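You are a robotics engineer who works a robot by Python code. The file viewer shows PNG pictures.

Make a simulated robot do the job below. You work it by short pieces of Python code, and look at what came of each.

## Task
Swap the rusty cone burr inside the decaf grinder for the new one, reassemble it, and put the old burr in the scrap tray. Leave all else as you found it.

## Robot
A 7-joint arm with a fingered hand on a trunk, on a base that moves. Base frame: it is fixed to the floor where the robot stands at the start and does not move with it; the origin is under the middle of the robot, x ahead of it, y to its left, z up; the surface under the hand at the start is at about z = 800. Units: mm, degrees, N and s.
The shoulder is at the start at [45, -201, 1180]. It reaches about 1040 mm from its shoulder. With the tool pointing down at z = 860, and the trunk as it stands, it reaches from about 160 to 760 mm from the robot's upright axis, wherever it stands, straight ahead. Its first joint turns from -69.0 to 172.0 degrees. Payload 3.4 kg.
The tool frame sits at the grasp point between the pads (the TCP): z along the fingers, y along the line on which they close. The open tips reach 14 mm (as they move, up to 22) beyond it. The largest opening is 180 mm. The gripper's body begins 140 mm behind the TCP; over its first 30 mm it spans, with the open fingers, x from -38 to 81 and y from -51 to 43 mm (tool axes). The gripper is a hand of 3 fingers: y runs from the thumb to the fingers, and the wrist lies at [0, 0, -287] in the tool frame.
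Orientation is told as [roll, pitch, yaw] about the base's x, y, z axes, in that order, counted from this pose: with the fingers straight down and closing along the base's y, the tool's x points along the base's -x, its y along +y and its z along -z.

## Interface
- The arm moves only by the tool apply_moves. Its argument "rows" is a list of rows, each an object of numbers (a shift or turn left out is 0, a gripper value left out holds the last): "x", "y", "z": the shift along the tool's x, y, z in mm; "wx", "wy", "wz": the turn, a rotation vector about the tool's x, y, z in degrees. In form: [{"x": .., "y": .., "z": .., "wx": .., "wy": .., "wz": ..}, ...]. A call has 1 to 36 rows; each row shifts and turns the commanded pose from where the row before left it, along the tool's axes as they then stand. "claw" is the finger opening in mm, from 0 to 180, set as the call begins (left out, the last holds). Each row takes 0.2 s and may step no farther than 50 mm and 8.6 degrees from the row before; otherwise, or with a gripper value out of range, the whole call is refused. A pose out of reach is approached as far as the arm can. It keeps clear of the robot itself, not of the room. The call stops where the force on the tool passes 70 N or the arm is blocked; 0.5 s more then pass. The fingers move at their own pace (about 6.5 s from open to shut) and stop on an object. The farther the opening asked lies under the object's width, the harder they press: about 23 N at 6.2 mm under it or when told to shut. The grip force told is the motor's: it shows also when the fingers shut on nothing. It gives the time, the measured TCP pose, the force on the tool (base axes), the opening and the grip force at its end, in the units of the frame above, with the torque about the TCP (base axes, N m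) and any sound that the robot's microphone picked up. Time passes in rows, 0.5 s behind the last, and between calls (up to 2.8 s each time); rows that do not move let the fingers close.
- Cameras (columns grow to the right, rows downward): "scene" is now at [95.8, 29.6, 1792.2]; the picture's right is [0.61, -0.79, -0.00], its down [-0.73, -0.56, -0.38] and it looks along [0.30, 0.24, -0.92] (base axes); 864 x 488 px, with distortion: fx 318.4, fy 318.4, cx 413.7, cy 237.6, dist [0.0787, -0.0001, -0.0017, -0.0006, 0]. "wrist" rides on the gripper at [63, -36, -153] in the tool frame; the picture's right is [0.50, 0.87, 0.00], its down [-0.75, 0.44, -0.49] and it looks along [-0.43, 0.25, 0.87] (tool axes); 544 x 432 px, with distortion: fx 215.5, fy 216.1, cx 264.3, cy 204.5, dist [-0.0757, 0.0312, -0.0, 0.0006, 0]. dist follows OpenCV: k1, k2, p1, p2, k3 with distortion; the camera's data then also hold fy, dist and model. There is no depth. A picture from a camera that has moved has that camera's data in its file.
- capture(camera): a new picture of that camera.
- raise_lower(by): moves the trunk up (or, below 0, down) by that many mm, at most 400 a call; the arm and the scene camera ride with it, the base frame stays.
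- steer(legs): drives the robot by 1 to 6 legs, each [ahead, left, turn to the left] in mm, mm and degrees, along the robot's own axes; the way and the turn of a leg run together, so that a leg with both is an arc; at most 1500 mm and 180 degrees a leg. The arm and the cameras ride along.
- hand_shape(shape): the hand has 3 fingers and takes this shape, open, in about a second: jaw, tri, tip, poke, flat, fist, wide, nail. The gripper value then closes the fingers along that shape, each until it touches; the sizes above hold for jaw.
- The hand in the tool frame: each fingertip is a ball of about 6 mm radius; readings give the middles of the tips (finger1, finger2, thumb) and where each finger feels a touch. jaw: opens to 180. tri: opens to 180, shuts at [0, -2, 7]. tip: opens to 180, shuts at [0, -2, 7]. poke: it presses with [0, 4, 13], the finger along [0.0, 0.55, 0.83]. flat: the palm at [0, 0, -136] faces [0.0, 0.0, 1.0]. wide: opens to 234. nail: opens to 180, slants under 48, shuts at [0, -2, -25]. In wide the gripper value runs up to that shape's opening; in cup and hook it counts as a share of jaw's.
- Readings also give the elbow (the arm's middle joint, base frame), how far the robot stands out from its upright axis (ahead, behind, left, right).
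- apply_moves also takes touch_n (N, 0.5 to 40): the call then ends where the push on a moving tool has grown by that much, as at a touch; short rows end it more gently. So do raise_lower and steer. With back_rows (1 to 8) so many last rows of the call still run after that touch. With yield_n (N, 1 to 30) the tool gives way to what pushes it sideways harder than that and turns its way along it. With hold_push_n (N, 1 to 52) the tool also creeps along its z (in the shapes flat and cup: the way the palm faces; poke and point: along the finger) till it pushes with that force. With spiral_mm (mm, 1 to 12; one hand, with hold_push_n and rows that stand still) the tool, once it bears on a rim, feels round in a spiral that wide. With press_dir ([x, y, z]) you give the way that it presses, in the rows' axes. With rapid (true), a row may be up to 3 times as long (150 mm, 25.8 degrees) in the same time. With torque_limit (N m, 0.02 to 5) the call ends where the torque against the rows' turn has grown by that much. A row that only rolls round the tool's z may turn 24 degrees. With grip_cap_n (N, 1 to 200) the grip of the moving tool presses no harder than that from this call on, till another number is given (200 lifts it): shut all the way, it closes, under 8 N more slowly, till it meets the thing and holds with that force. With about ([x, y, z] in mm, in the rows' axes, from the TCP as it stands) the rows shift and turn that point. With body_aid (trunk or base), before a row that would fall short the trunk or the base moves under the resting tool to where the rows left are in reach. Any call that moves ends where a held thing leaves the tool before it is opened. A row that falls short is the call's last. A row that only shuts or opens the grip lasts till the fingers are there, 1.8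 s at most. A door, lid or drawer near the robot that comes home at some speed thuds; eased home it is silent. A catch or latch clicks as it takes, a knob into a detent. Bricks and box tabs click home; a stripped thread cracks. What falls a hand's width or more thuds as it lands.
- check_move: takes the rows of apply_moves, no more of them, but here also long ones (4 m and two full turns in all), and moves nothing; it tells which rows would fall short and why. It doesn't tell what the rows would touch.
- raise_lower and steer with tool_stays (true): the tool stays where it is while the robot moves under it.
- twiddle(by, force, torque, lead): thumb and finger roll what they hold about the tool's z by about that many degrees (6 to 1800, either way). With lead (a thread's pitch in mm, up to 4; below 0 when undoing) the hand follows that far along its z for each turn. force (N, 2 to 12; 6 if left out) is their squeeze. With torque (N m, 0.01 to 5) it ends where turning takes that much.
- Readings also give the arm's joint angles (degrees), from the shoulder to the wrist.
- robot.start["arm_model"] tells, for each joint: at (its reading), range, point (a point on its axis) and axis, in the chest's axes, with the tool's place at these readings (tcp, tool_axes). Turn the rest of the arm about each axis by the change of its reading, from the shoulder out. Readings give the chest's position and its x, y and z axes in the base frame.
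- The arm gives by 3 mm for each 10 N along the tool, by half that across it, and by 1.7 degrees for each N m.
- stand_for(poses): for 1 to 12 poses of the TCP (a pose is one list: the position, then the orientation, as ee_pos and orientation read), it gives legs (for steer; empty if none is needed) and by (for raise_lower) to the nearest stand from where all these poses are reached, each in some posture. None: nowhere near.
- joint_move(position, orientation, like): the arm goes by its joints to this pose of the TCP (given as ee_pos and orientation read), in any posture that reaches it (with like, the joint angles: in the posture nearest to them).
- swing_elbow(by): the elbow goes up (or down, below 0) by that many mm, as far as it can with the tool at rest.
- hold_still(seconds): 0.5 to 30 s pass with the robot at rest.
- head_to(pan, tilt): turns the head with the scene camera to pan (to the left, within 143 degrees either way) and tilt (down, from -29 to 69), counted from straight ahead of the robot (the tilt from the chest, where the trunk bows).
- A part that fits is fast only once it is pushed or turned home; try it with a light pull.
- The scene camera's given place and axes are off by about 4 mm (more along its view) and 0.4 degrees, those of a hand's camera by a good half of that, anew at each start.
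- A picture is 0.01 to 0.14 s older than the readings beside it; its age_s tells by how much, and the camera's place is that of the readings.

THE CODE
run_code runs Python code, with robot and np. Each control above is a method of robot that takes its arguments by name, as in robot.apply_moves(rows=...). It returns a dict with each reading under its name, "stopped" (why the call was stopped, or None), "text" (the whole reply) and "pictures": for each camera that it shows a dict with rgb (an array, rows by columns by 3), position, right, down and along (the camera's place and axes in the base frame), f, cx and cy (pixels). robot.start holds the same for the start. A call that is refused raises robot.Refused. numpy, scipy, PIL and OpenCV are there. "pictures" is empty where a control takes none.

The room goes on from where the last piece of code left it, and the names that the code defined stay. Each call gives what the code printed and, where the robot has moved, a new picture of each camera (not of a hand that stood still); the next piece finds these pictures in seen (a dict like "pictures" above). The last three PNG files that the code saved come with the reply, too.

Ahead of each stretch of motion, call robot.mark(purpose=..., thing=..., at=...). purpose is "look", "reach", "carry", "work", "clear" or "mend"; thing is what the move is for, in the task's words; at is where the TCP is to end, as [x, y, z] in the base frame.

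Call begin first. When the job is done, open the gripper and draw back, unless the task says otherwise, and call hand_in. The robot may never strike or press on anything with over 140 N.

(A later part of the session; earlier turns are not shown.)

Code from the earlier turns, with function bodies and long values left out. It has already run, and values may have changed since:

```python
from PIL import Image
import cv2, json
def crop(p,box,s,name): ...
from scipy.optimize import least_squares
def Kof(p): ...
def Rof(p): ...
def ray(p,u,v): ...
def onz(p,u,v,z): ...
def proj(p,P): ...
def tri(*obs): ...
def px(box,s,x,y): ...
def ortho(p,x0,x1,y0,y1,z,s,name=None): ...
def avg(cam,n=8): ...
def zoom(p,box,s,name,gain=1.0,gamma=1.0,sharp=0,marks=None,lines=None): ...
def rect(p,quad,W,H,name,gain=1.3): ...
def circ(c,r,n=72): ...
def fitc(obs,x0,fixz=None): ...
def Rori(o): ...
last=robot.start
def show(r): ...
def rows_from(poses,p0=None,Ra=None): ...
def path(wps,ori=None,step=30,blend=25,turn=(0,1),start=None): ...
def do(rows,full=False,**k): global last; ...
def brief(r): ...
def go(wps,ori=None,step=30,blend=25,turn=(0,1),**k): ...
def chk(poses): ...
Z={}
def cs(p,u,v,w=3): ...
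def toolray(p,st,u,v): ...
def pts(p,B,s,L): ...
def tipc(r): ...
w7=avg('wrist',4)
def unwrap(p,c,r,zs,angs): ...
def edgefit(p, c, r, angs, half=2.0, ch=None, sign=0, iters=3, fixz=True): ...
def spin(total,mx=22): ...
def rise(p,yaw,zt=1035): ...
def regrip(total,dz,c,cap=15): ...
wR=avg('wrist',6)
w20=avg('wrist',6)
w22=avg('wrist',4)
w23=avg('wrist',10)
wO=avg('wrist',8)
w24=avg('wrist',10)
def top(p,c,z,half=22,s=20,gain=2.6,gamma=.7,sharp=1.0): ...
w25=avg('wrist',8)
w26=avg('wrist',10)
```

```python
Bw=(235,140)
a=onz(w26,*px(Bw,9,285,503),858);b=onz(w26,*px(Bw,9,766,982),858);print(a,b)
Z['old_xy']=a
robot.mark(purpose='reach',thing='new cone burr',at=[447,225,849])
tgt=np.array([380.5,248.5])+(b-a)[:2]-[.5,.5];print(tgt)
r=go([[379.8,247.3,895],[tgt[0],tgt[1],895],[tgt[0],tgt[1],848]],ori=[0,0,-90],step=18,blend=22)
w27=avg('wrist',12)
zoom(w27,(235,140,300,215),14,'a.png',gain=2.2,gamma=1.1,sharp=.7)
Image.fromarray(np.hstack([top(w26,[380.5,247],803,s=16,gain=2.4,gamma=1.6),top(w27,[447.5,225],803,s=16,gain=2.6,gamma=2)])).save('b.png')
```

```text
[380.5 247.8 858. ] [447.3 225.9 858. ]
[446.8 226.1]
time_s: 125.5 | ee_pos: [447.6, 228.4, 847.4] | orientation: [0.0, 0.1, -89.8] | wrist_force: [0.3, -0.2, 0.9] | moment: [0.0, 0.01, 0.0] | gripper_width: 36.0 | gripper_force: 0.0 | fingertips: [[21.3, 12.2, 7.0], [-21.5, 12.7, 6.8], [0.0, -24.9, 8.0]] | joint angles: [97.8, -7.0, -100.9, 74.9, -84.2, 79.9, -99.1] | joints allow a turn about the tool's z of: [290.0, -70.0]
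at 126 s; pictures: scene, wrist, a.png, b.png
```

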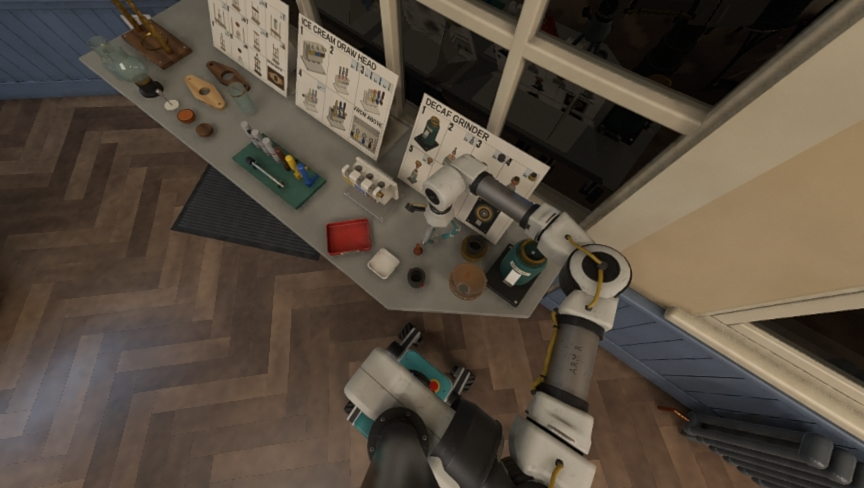

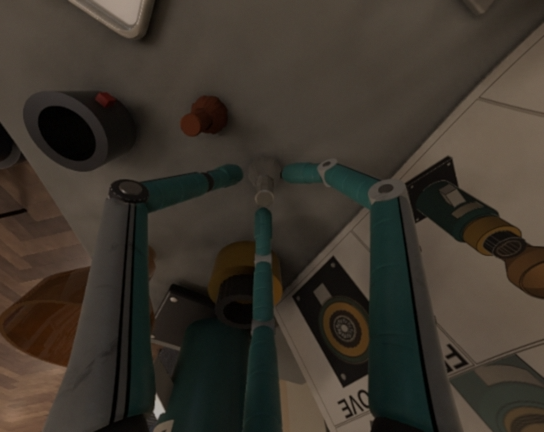

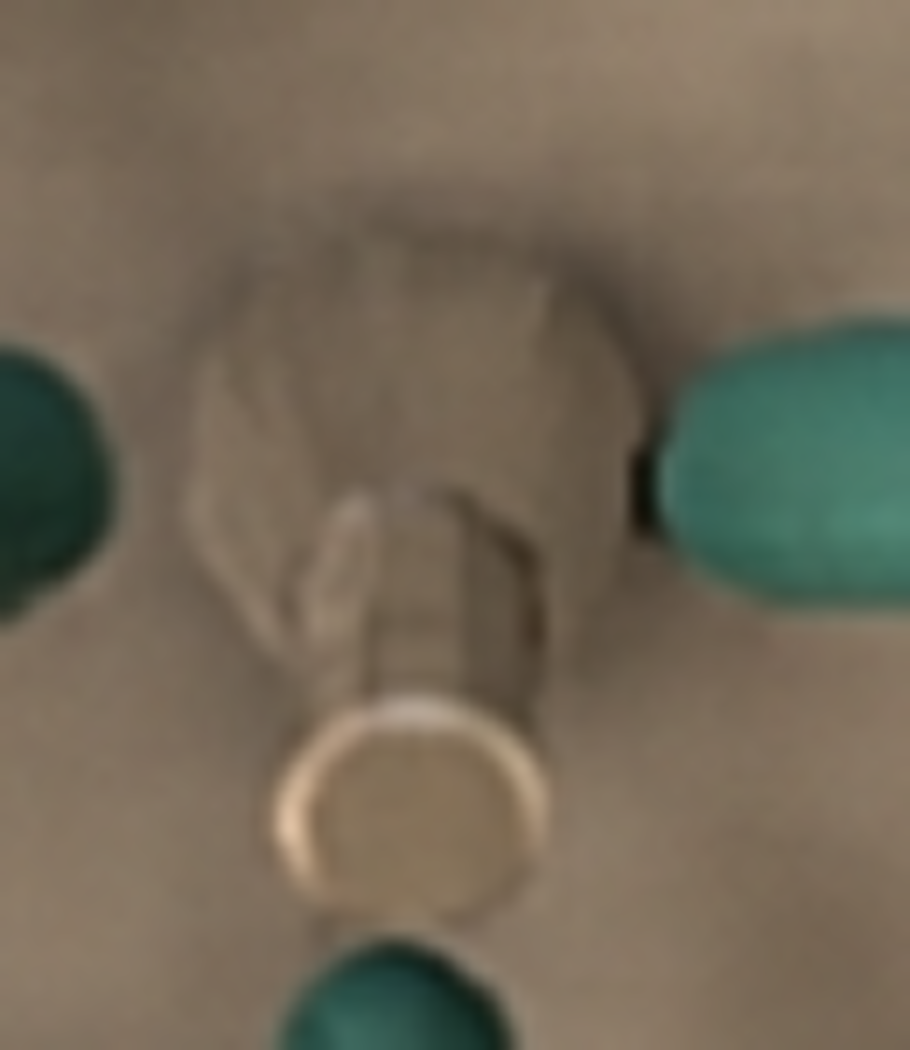

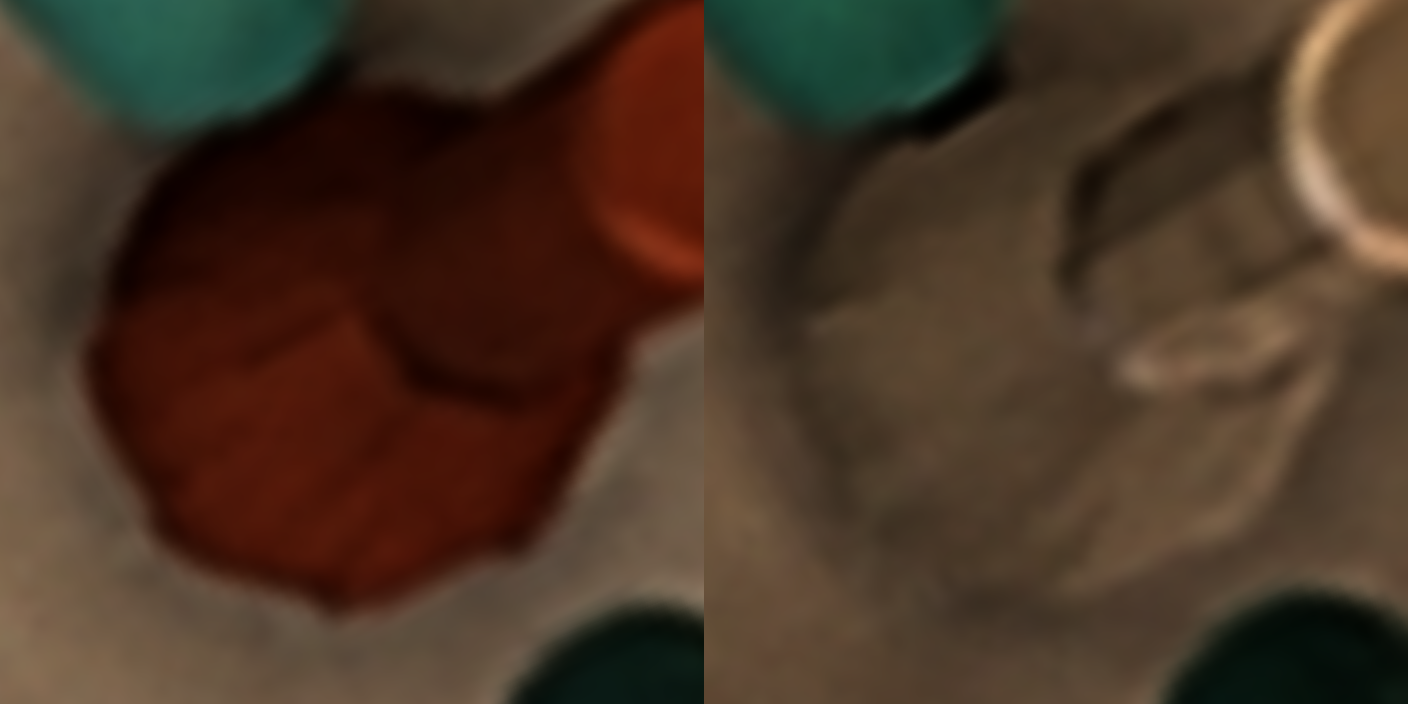

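```python
b=onz(w27,*px((235,140),14,414,826),858);print(b)
r=do([dict(x=-1.2),dict(x=-1.0)]+[dict(x=0)]*5,claw=0,grip_cap_n=16)
Z['new_grasp']=(last['ee_pos'],last['orientation'],last['fingertips']);print(tipc(last))
w28=avg('wrist',10)
Image.fromarray(np.hstack([zoom(p,(235,140,300,215),10,'a.png',gain=2.2,gamma=.9,sharp=.7) for p in (wO,w28)])).save('a.png')
```

```text
[447.8 225.7 858. ]
time_s: 127.5 | ee_pos: [446.5, 225.8, 847.6] | orientation: [-0.1, 0.1, -89.8] | wrist_force: [-0.4, -0.7, 0.1] | mean force: [0.05, -0.07, 0.1] | moment: [-0.03, 0.0, 0.0] | gripper_width: 7.7 | gripper_force: 13.1 | fingertips: [[11.6, 6.6, 6.7], [-7.9, 5.0, 7.2], [0.2, -6.1, 7.1]] | touch: [[8.4, 6.1, 7.3], [-5.3, 3.9, 6.4], [0.9, -3.0, 7.7]] | joint angles: [97.8, -6.7, -100.9, 75.4, -84.3, 79.8, -98.9] | joints allow a turn about the tool's z of: [290.0, -70.0]
(array([2. , 3.7]), np.float64(10.00014414687585), array([450.2, 227.8, 840.6]))
at 128 s; pictures: scene, wrist, a.png
```

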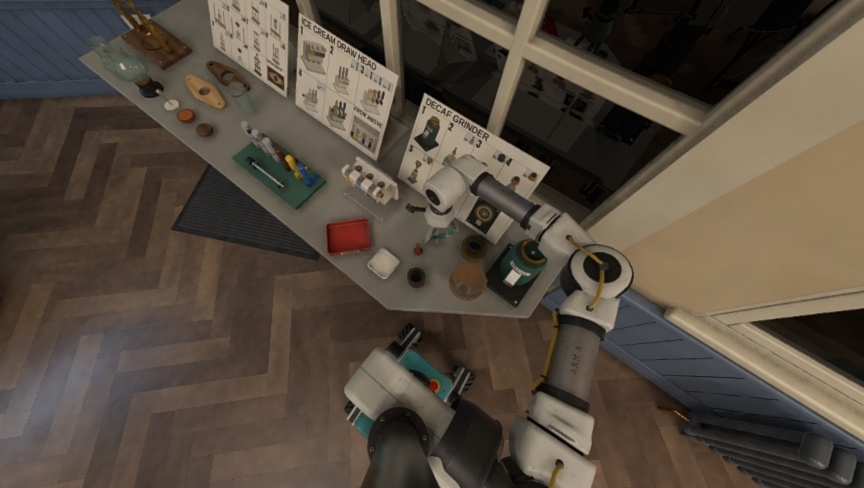

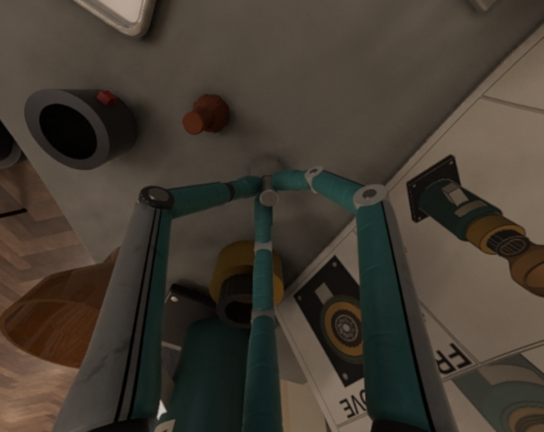

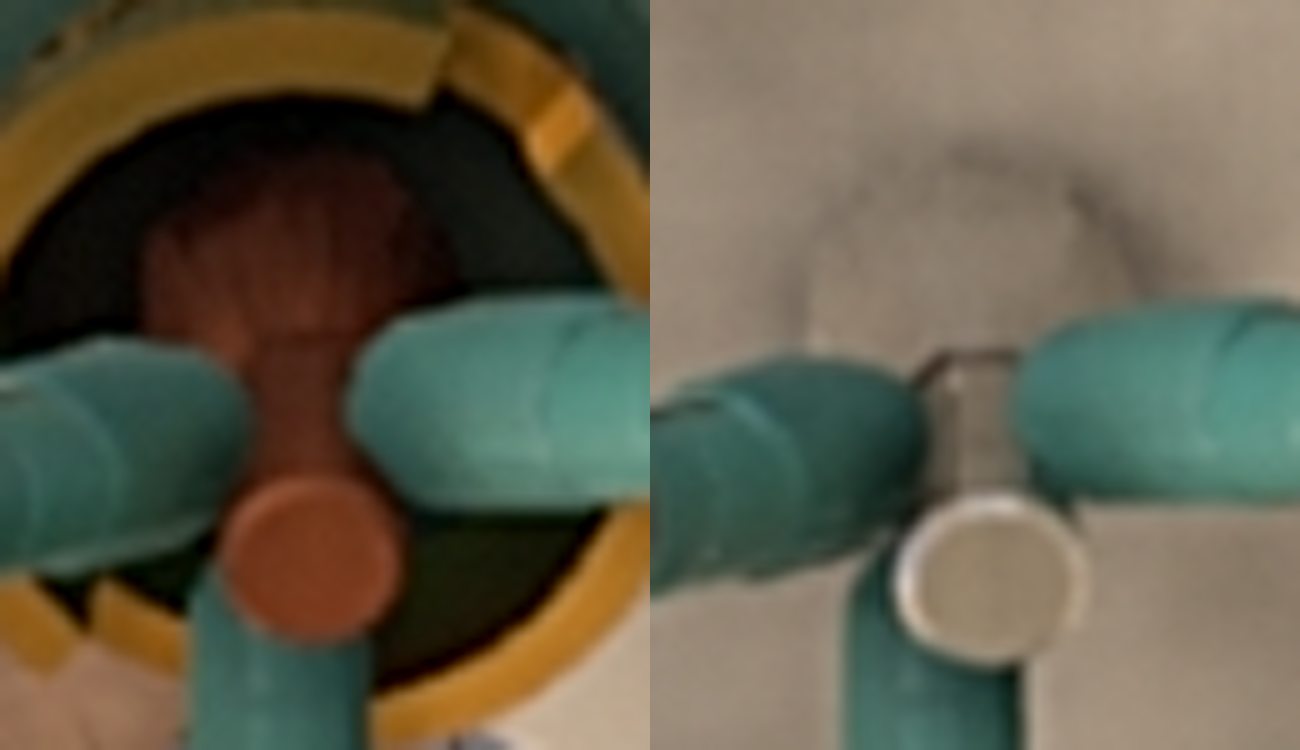

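```python
robot.mark(purpose='carry',thing='new cone burr: onto the spindle',at=[513.5,-36,1008])
r=go([[446.5,225.8,1000],[495,40,1068],[513.5,-36,1066],[513.5,-36,1036]],ori=[0,0,-90],step=28,blend=[70,30,18])
print(tipc(last));w29=avg('wrist',16)
zoom(w29,(215,115,315,215),10,'a.png',gain=2.6,gamma=0.7,sharp=.7)
s9=avg('scene',6);zoom(s9,(500,215,570,285),14,'b.png',gain=1.8,gamma=0.8,sharp=1)
```

```text
time_s: 131.8 | ee_pos: [514.4, -38.6, 1036.4] | orientation: [0.0, 0.1, -89.8] | wrist_force: [-0.4, 0.1, -1.4] | moment: [0.01, 0.0, 0.01] | gripper_width: 7.5 | gripper_force: 16.1 | fingertips: [[11.6, 6.6, 6.7], [-6.8, 6.2, 5.2], [-0.1, -5.5, 6.0]] | touch: [[8.8, 6.1, 6.9], [-4.5, 5.3, 5.6], [1.3, -2.3, 7.2]] | joint angles: [110.4, 29.7, -90.1, 92.2, -76.2, 97.0, -117.0] | joints allow a turn about the tool's z of: [310.0, -50.0]
(array([2.5, 3.7]), np.float64(9.580980632154983), array([ 518.1,  -36.1, 1029.4]))
at 132 s; pictures: scene, wrist, a.png, b.png
```

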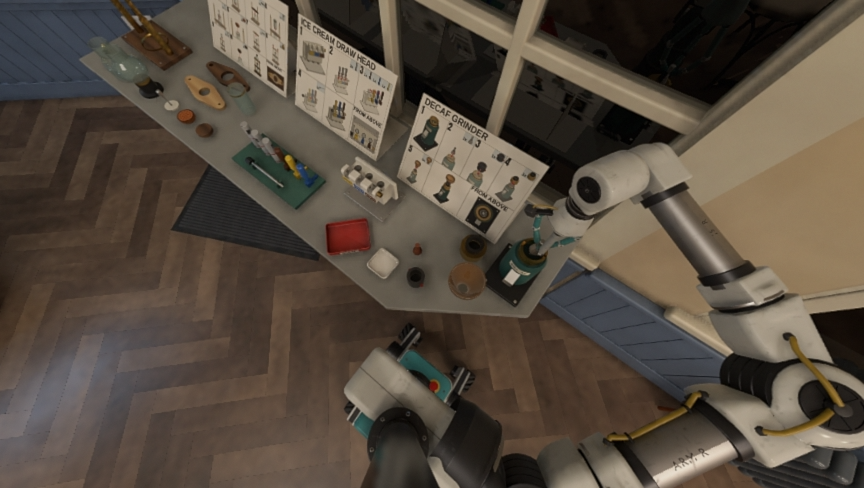

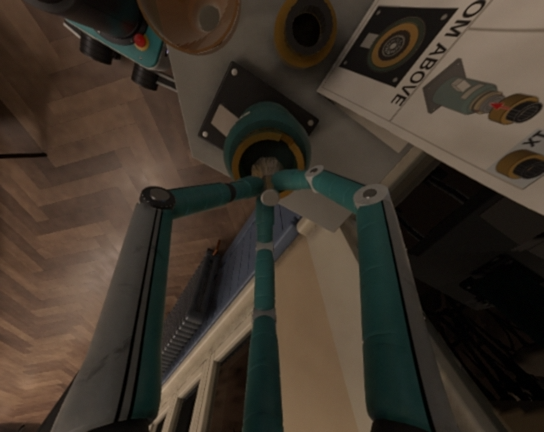

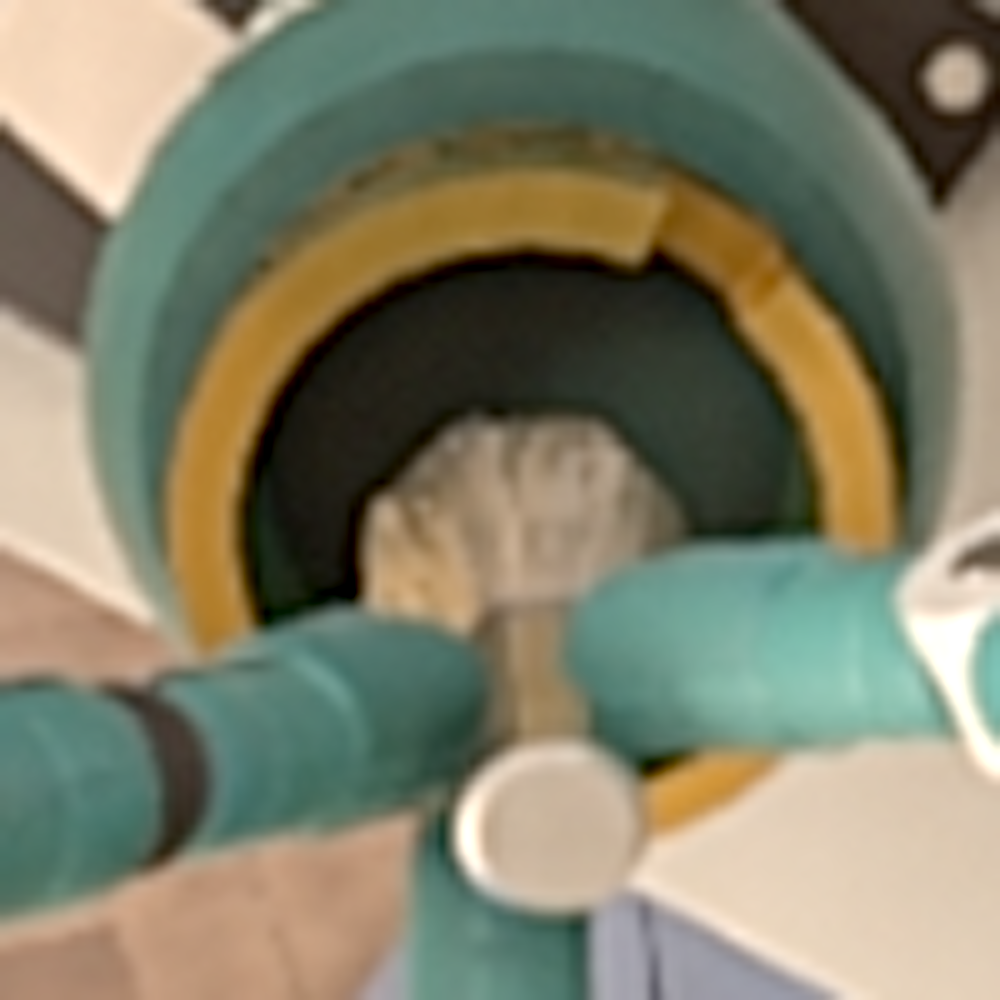

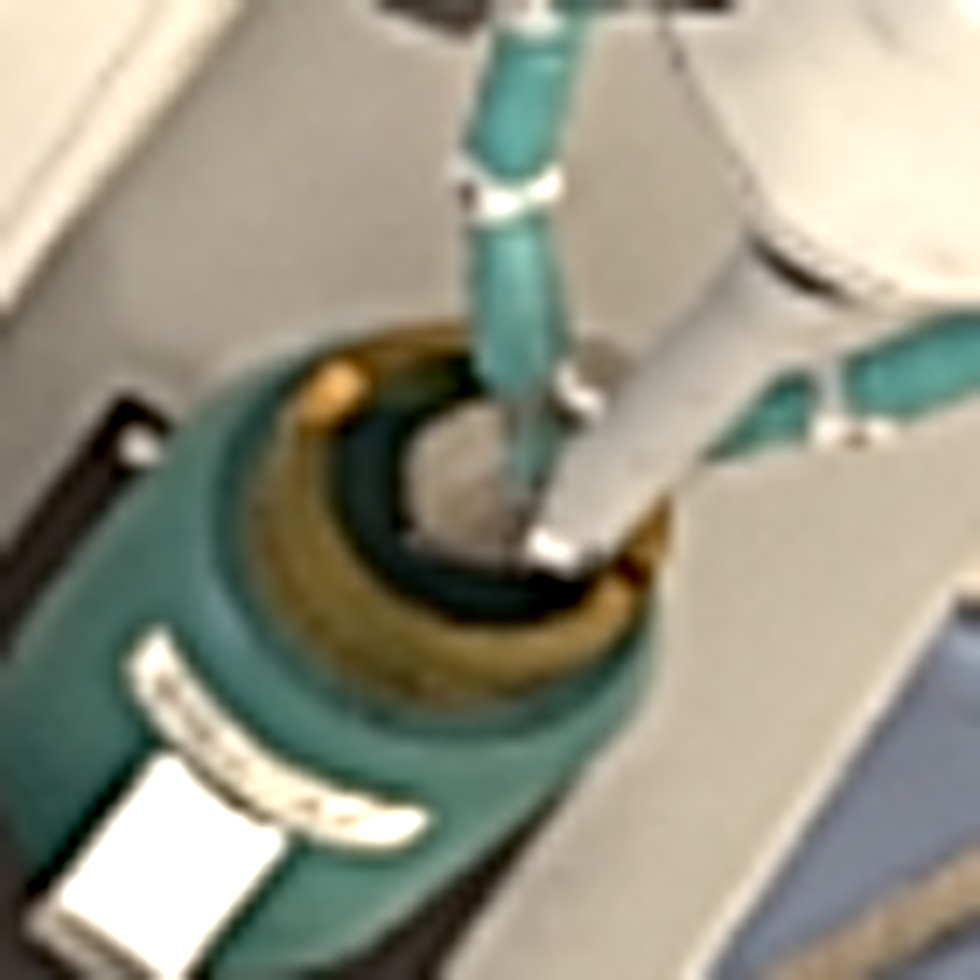

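```python
np.set_printoptions(precision=2,suppress=True)
def outline(p,c,z,angs,sign,ch=None):
    _,_,_,obs=edgefit(p,[c[0],c[1],z],15.5,angs,half=2.8,ch=ch,sign=sign,iters=1)
    return np.array([onz(*o,z)[:2] for o in obs])
def octfit(Q,c,fix=None):
    def model(x):
        d=Q-x[:2];th=np.arctan2(d[:,1],d[:,0])-x[2];sh=x[3:] if fix is None else fix
        return np.linalg.norm(d,axis=1)-(sh[0]+sh[1]*np.cos(8*th))
    f=least_squares(model,[c[0],c[1],0]+([15.5,.4] if fix is None else []),loss='soft_l1',f_scale=.2)
    return f.x[:2],round(float(np.degrees(f.x[2])),1),f.x[3:],round(float(np.std(f.fun)),2)
Q=outline(w26,[380.5,247.2],803,np.arange(70,235,2.),1,[0,1,1]);print('old on table',octfit(Q,[380.5,247]))
def neckc(p,angs):
    a,ra,ea,_=edgefit(p,[516.3,-35.8,990.5],28.6,angs,half=2.2,ch=[1,.5,-1],sign=1,iters=2)
    Q=np.array([onz(*o,990.5)[:2] for o in _]);f=least_squares(lambda x:np.linalg.norm(Q-x,axis=1)-RN,a[:2],loss='soft_l1',f_scale=.2)
    return f.x,round(ra,2),round(ea,2)
RN=28.6
full=np.r_[np.arange(-70,75,3.),np.arange(105,255,3.)]
n23=neckc(w23,full);RN=n23[1];print('w23',neckc(w23,full))
part=np.r_[np.arange(30,76,2.),np.arange(104,215,2.)]
for n,p,c,z,ch in (('w23',w23,[516.3,-35.8],963,[1,-.5,-.5]),('wO',wO,[516.3,-35.8],963,[1,-.5,-.5]),('w29',w29,[516.8,-38],991.8,[1,1,1])):
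    Q=outline(p,c,z,np.arange(55,200,2.),-1,ch)
    print(n,'neck',neckc(p,part),'burr',octfit(Q,c),octfit(Q,c,[15.4,.4]))
print('stem old',onz(wO,*px((215,120),10,511,765),1018),'new',onz(w29,*px((215,115),10,552,832),1018+28.8))
```

```text
old on table (array([380.36, 247.52]), 4.8, array([15.72,  0.49]), 0.2)
w23 (array([515.24, -36.43]), np.float64(28.08), 0.08)
w23 neck (array([515.3 , -36.41]), np.float64(28.15), 0.06) burr (array([515.62, -37.04]), 4.7, array([15.37,  0.32]), 0.35) (array([515.64, -37.03]), 4.7, array([], dtype=float64), 0.36)
wO neck (array([514.87, -35.1 ]), np.float64(29.68), 0.74) burr (array([516.35, -36.79]), 4.0, array([16.11,  0.67]), 0.76) (array([515.91, -36.04]), 4.6, array([], dtype=float64), 0.74)
w29 neck (array([515.42, -36.13]), np.float64(28.48), 0.1) burr (array([516.44, -39.05]), 8.4, array([15.62,  0.46]), 0.21) (array([516.27, -38.84]), 8.7, array([], dtype=float64), 0.22)
stem old [ 515.48  -35.15 1018.  ] new [ 517.27  -37.7  1046.8 ]
at 132 s; pictures: none, as the robot has not moved
```

```python
def rel(d,w=(0,0,0),n=4):
    R=Rori(last['orientation']);dt=R.T@np.array(d,float);wt=R.T@np.array(w,float)
    v=np.minimum(1,np.minimum(np.arange(1,n+1),np.arange(n,0,-1))/2);v=v/v.sum()
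    return [dict(zip(('x','y','z','wx','wy','wz'),map(float,np.r_[dt,wt]*k))) for k in v]
r=do(rel([-0.8,2.3,-11],[0,-0.7,-3.8],5),about=[2,3,45])
def burr_state(show=True):
    p=avg('wrist',10);zb=last['ee_pos'][2]-44.6
    Q=outline(p,[515.8,-36.8],zb,np.arange(55,200,2.),-1,[1,1,1]);o=octfit(Q,[515.8,-36.8])
    print('neck',neckc(p,np.r_[np.arange(45,76,2.),np.arange(104,200,2.)]),'burr',o,'zb',zb)
    zoom(p,(215,120,315,220),10,'a.png',gain=2.6,gamma=0.7,sharp=.7);return p
print(tipc(last));w30=burr_state()
```

```text
time_s: 133.4 | ee_pos: [513.0, -33.3, 1023.1] | orientation: [0.3, 0.2, -93.7] | wrist_force: [0.7, -0.5, -1.6] | moment: [-0.02, -0.01, 0.0] | gripper_width: 7.0 | gripper_force: 15.8 | fingertips: [[12.2, 8.2, 6.6], [-7.8, 5.4, 4.9], [-0.3, -6.3, 6.4]] | touch: [[8.2, 7.0, 6.7], [-3.1, 5.1, 5.3], [0.8, -1.5, 7.3]] | joint angles: [109.7, 29.6, -90.7, 93.0, -77.2, 95.7, -112.4] | joints allow a turn about the tool's z of: [300.0, -60.0]
(array([2.62, 3.82]), np.float64(10.535322536829012), array([ 517.02,  -30.91, 1016.13]))
neck (array([514.63, -36.38]), np.float64(28.25), 0.06) burr (array([516.63, -36.71]), -2.3, array([15.35,  0.44]), 0.46) zb 978.5
at 133 s; pictures: scene, wrist, a.png
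```

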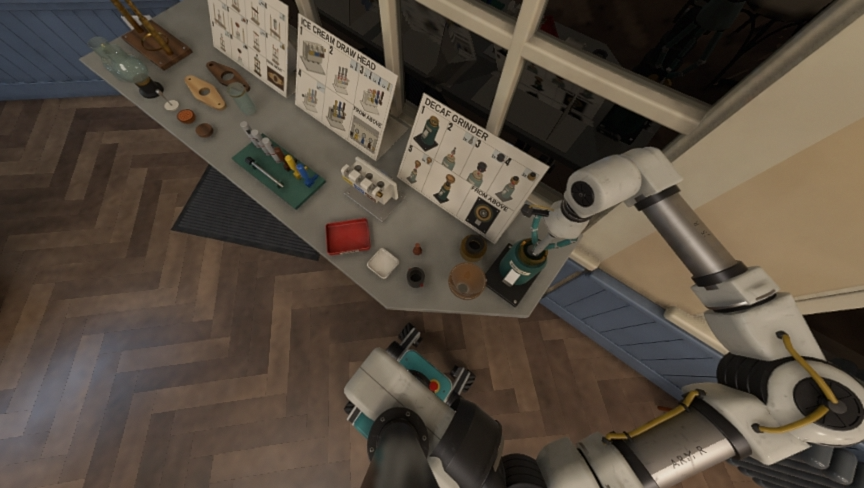

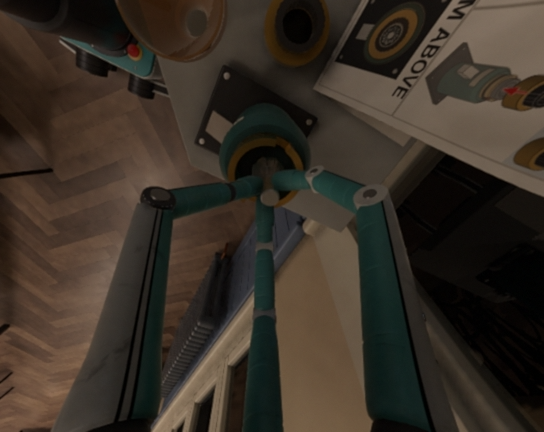

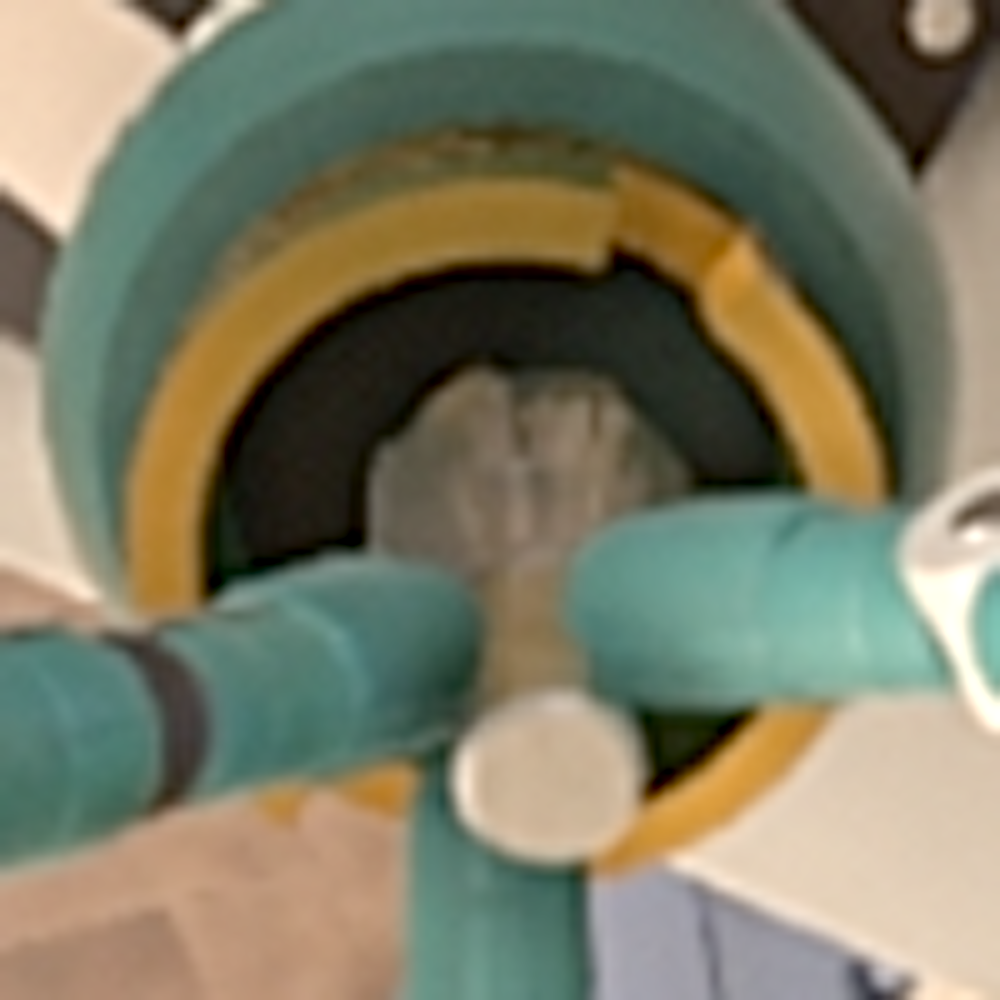

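```python
uvb=proj(w29,[516.35,-38.95,991.8])[0]
def off(p):
    zb=last['ee_pos'][2]-44.6;n=neckc(p,np.r_[np.arange(45,76,2.),np.arange(104,200,2.)]);b=onz(p,*uvb,zb)
    print('neck',n,'base',b,'needed shift',n[0]+[0.2,-0.4]-b[:2]);return n[0]+[0.2,-0.4]-b[:2]
d=off(w30)
```

```text
neck (array([514.63, -36.38]), np.float64(28.25), 0.06) base [516.62 -36.04 978.5 ] needed shift [-1.8  -0.75]
at 133 s; pictures: none, as the robot has not moved
```

```python
robot.mark(purpose='work',thing='new cone burr: seat it on the spindle',at=[511.3,-34,1007.6])
r=do(rel([-1.6,-0.7,-1.5],n=2)+rel([0,0,-18],n=13),touch_n=2.5)
w31=burr_state();d=off(w31)
```

```text
time_s: 137.1 | ee_pos: [511.8, -34.4, 1007.4] | orientation: [0.3, 0.2, -93.7] | wrist_force: [-1.1, -0.8, -1.4] | moment: [0.01, -0.01, 0.0] | gripper_width: 7.3 | gripper_force: 16.0 | fingertips: [[12.6, 6.2, 6.3], [-7.8, 5.4, 4.9], [-0.3, -6.3, 6.4]] | touch: [[9.0, 6.7, 7.1], [-3.5, 5.4, 5.7], [0.6, -1.7, 6.5]] | joint angles: [108.4, 29.9, -92.0, 94.1, -78.3, 93.8, -111.9] | joints allow a turn about the tool's z of: [290.0, -60.0] | stopped in row 15: the force on the tool changed by as much as was asked; the commanded pose now lies on the row's line, as far along as the tool got
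neck (array([515.85, -35.84]), np.float64(29.0), 0.45) burr (array([516.05, -36.33]), 4.8, array([15.33,  0.52]), 0.15) zb 962.8
neck (array([515.85, -35.84]), np.float64(29.0), 0.45) base [515.49 -35.52 962.8 ] needed shift [ 0.56 -0.72]
at 137 s; pictures: scene, wrist, a.png
```

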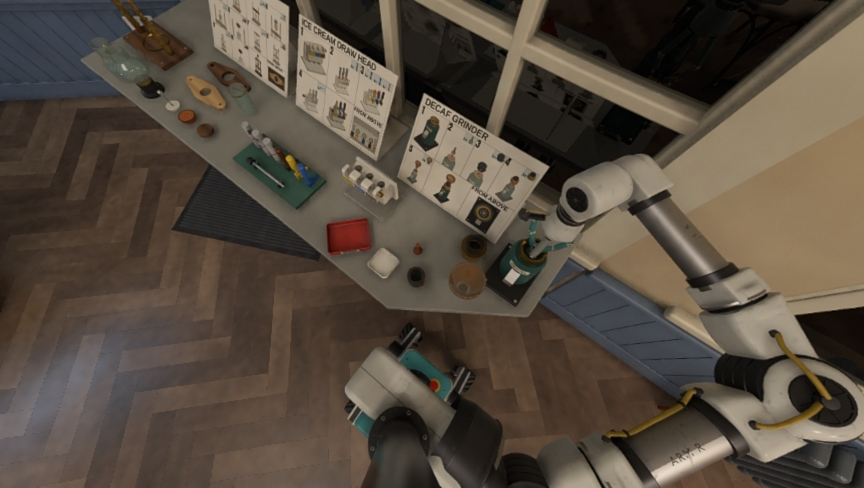

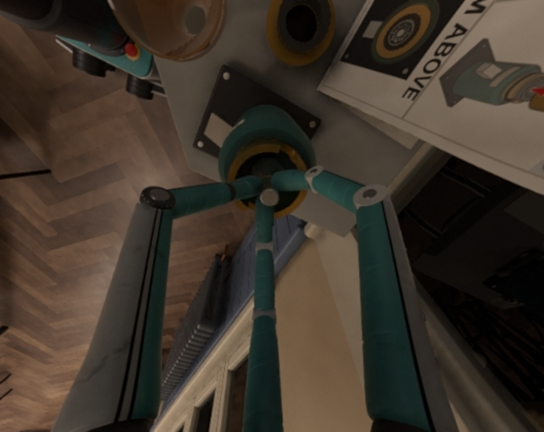

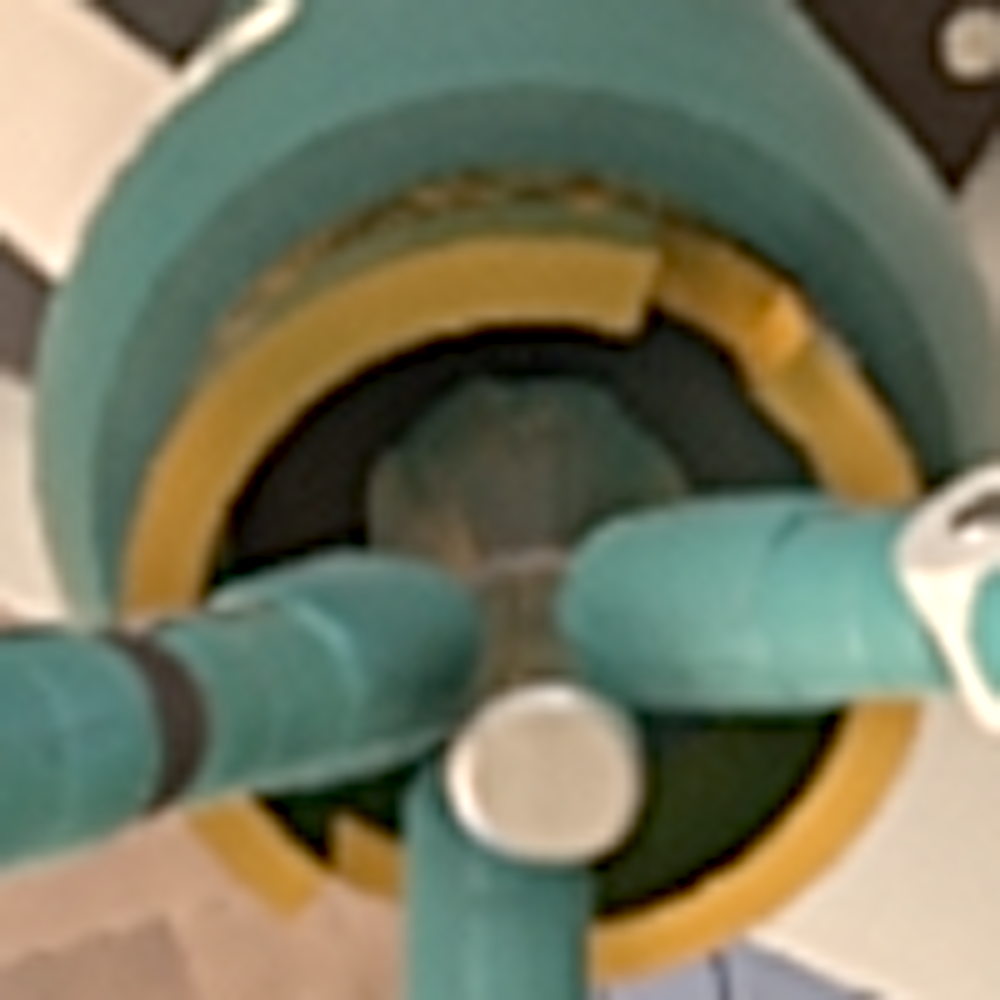

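```python
r=do([dict(x=0)]*3,hold_push_n=5)
robot.mark(purpose='clear',thing='new cone burr',at=[513,-34.4,1045])
p=last['ee_pos']
r=do([dict(x=0)]*3+path([[p[0]+2,p[1],1046]],ori=[0,0,-95],step=15),claw=72)
w32=avg('wrist',8)
Image.fromarray(np.hstack([zoom(q,(215,105,315,205),7,'a.png',gain=2.6,gamma=0.7,sharp=.7) for q in (w23,w32)])).save('a.png')
print(Z['ring_put'],Z['ring_grasp'])
```

```text
time_s: 138.4 | ee_pos: [513.1, -35.2, 1007.3] | orientation: [0.4, 0.2, -93.7] | wrist_force: [-1.1, -1.0, 4.0] | mean force: [-0.17, -1.74, 2.4] | moment: [-0.01, -0.02, 0.0] | gripper_width: 7.4 | gripper_force: 16.1 | fingertips: [[12.6, 6.2, 6.3], [-7.8, 5.4, 4.9], [-0.3, -6.3, 6.4]] | touch: [[9.3, 7.3, 7.1], [-5.7, 5.2, 5.8], [0.7, -3.2, 6.5]] | joint angles: [108.3, 29.9, -92.0, 94.1, -78.4, 93.7, -111.9] | joints allow a turn about the tool's z of: [290.0, -60.0]
time_s: 142.6 | ee_pos: [514.8, -32.0, 1042.9] | orientation: [0.5, 0.2, -94.8] | wrist_force: [1.0, 0.6, 0.1] | moment: [0.0, -0.01, -0.01] | gripper_width: 72.4 | gripper_force: 0.0 | fingertips: [[37.5, 21.1, 7.1], [-37.5, 20.3, 7.6], [0.6, -42.9, 7.1]] | joint angles: [110.8, 29.0, -90.2, 91.6, -76.1, 96.9, -111.7] | joints allow a turn about the tool's z of: [300.0, -60.0]
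([300.8, 195.6, 844.0], [0.2, 0.0, -105.1], [[28.2, 15.4, 7.1], [-25.0, 15.1, 6.6], [0.5, -30.0, 6.7]]) ([515.5, -35.2, 1004.2], [0.2, 0.2, -89.9], [[27.4, 16.4, 7.2], [-26.1, 15.4, 6.5], [0.5, -29.3, 6.9]])
at 143 s; pictures: scene, wrist, a.png
```

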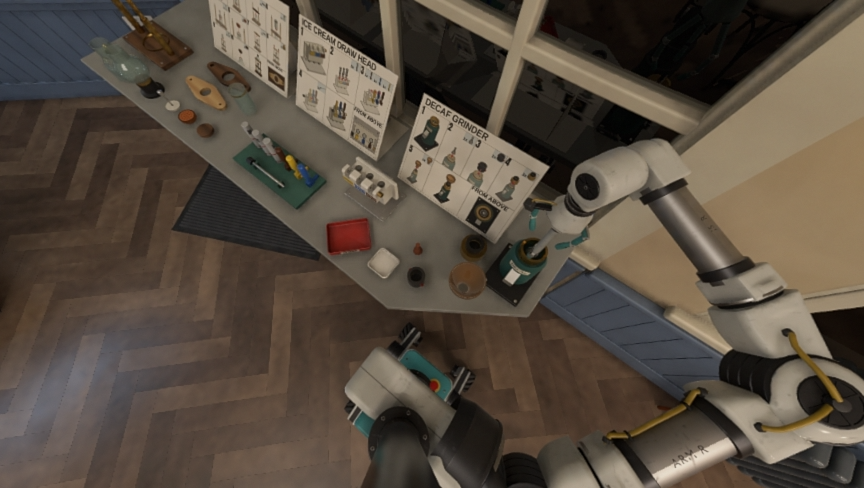

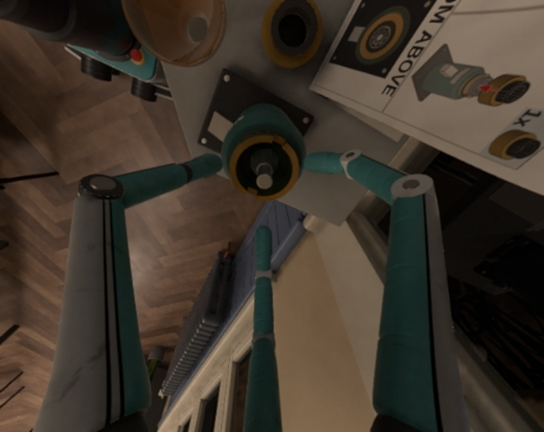

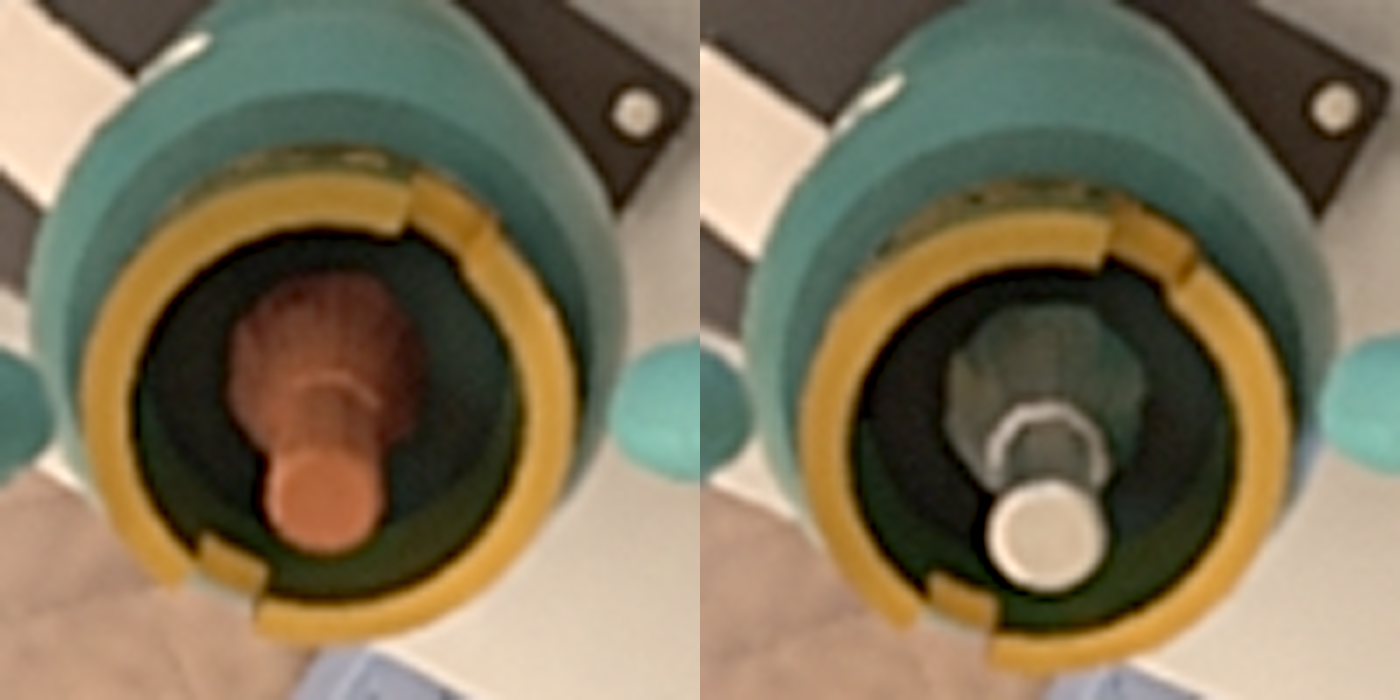

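```python
robot.mark(purpose='reach',thing='ring burr',at=[301,196.5,844])
r=do(path([[490,-5,1058],[301,196.5,1020],[301,196.5,844.5]],ori=[0,0,-105.1],step=32,blend=[20,80],start=dict(ee_pos=[515,-33.5,1044],orientation=[0.35,0.15,-94.9])),claw=76)
w33=avg('wrist',8)
Image.fromarray(np.hstack([zoom(q,(215,130,315,230),7,'a.png',gain=2.4,gamma=0.8,sharp=.7) for q in (w22,w33)])).save('a.png')
def ringc(p,c,z): return edgefit(p,[c[0],c[1],z],19.2,np.arange(0,360,4),half=3,sign=1)[:3]
print(ringc(w22,[301,196],844),ringc(w33,[301,196],844),ringc(wR,[515.5,-35.5],1004))
```

```text
time_s: 146.5 | ee_pos: [300.6, 194.6, 842.5] | orientation: [0.1, -0.3, -105.2] | wrist_force: [0.3, 0.7, 0.8] | moment: [0.01, -0.01, 0.03] | gripper_width: 76.0 | gripper_force: 0.0 | fingertips: [[38.3, 22.8, 7.4], [-37.4, 22.1, 6.8], [0.1, -44.5, 7.1]] | joint angles: [102.2, -6.8, -104.0, 100.1, -85.1, 74.4, -59.5] | joints allow a turn about the tool's z of: [250.0, -110.0]
(array([301.27, 193.11, 844.  ]), np.float64(19.461097671350746), 0.4538402871043122) (array([299.88, 193.8 , 844.  ]), np.float64(19.327715818372344), 0.2572443937092234) (array([ 516.69,  -37.97, 1004.  ]), np.float64(19.46017496882847), 0.07757972733601677)
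at 147 s; pictures: scene, wrist, a.png
```

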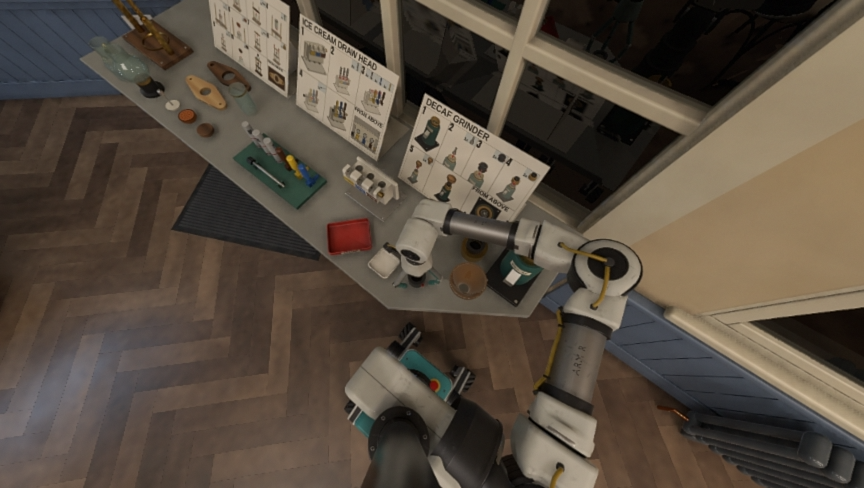

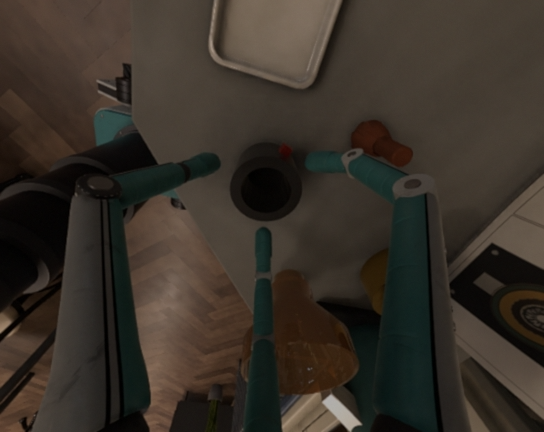

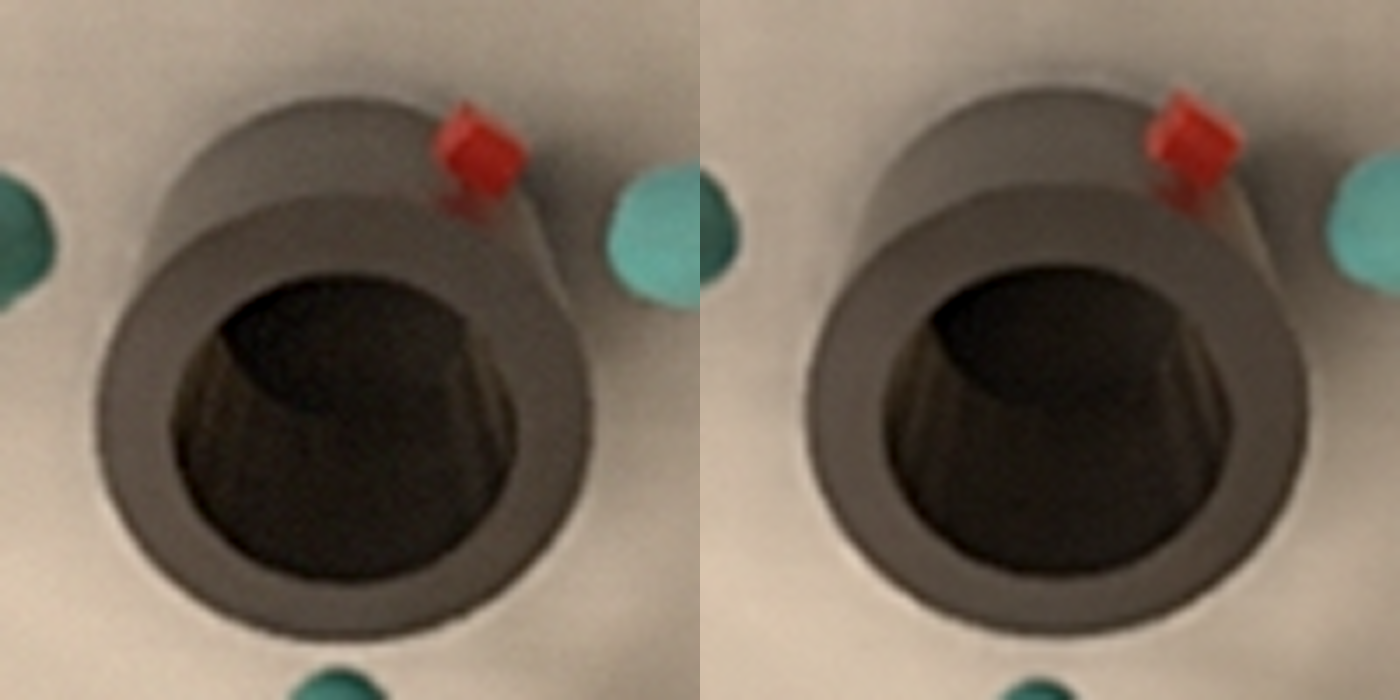

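```python
r=do([dict(x=1.4)]+[dict(x=0)]*4,claw=40,grip_cap_n=14)
Z['ring_g2']=(last['ee_pos'],last['orientation'],last['fingertips']);print(tipc(last))
assert last['gripper_force']>8 and 45<last['gripper_width']<58
robot.mark(purpose='carry',thing='ring burr: back into the neck',at=[515.5,-35.2,1003])
p=last['ee_pos']
r=go([[p[0],p[1],1030],[480,5,1088],[515.5,-35.2,1086],[515.5,-35.2,1067]],ori=[0.1,0,-90],step=30,blend=[80,20,12])
print(tipc(last));w34=avg('wrist',10)
Image.fromarray(np.hstack([zoom(q,(215,110,315,230),7,'a.png',gain=2.4,gamma=0.7,sharp=.7) for q in (w20,w34)])).save('a.png')
```

```text
time_s: 147.6 | ee_pos: [300.0, 196.5, 841.9] | orientation: [0.1, -0.2, -105.2] | wrist_force: [0.2, -0.2, -0.1] | mean force: [0.4, 0.08, 0.44] | moment: [-0.04, -0.04, 0.02] | gripper_width: 51.6 | gripper_force: 14.0 | fingertips: [[26.9, 14.8, 7.1], [-26.7, 16.9, 7.4], [0.8, -28.7, 6.9]] | touch: [[24.5, 14.5, 6.6], [-24.0, 13.9, 7.2], [-0.2, -26.7, 6.1]] | joint angles: [102.1, -7.1, -104.0, 99.8, -85.1, 74.4, -59.5] | joints allow a turn about the tool's z of: [250.0, -110.0]
(array([-0.46,  1.63]), np.float64(30.360209250780844), array([301.46, 195.6 , 834.9 ]))
time_s: 151.9 | ee_pos: [517.2, -35.4, 1069.5] | orientation: [0.0, -0.1, -90.2] | wrist_force: [0.4, -0.2, -3.1] | moment: [-0.01, 0.01, 0.0] | gripper_width: 51.7 | gripper_force: 13.7 | fingertips: [[27.1, 15.8, 6.6], [-26.7, 16.9, 7.4], [0.8, -28.7, 6.9]] | touch: [[23.7, 14.1, 6.7], [-23.7, 14.0, 6.5], [0.6, -26.0, 5.8]] | joint angles: [112.0, 28.4, -88.3, 89.4, -75.0, 100.1, -117.3] | joints allow a turn about the tool's z of: [310.0, -50.0]
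(array([-0.1 ,  1.85]), np.float64(30.564749940751845), array([ 519.05,  -35.52, 1062.5 ]))
at 152 s; pictures: scene, wrist, a.png
```

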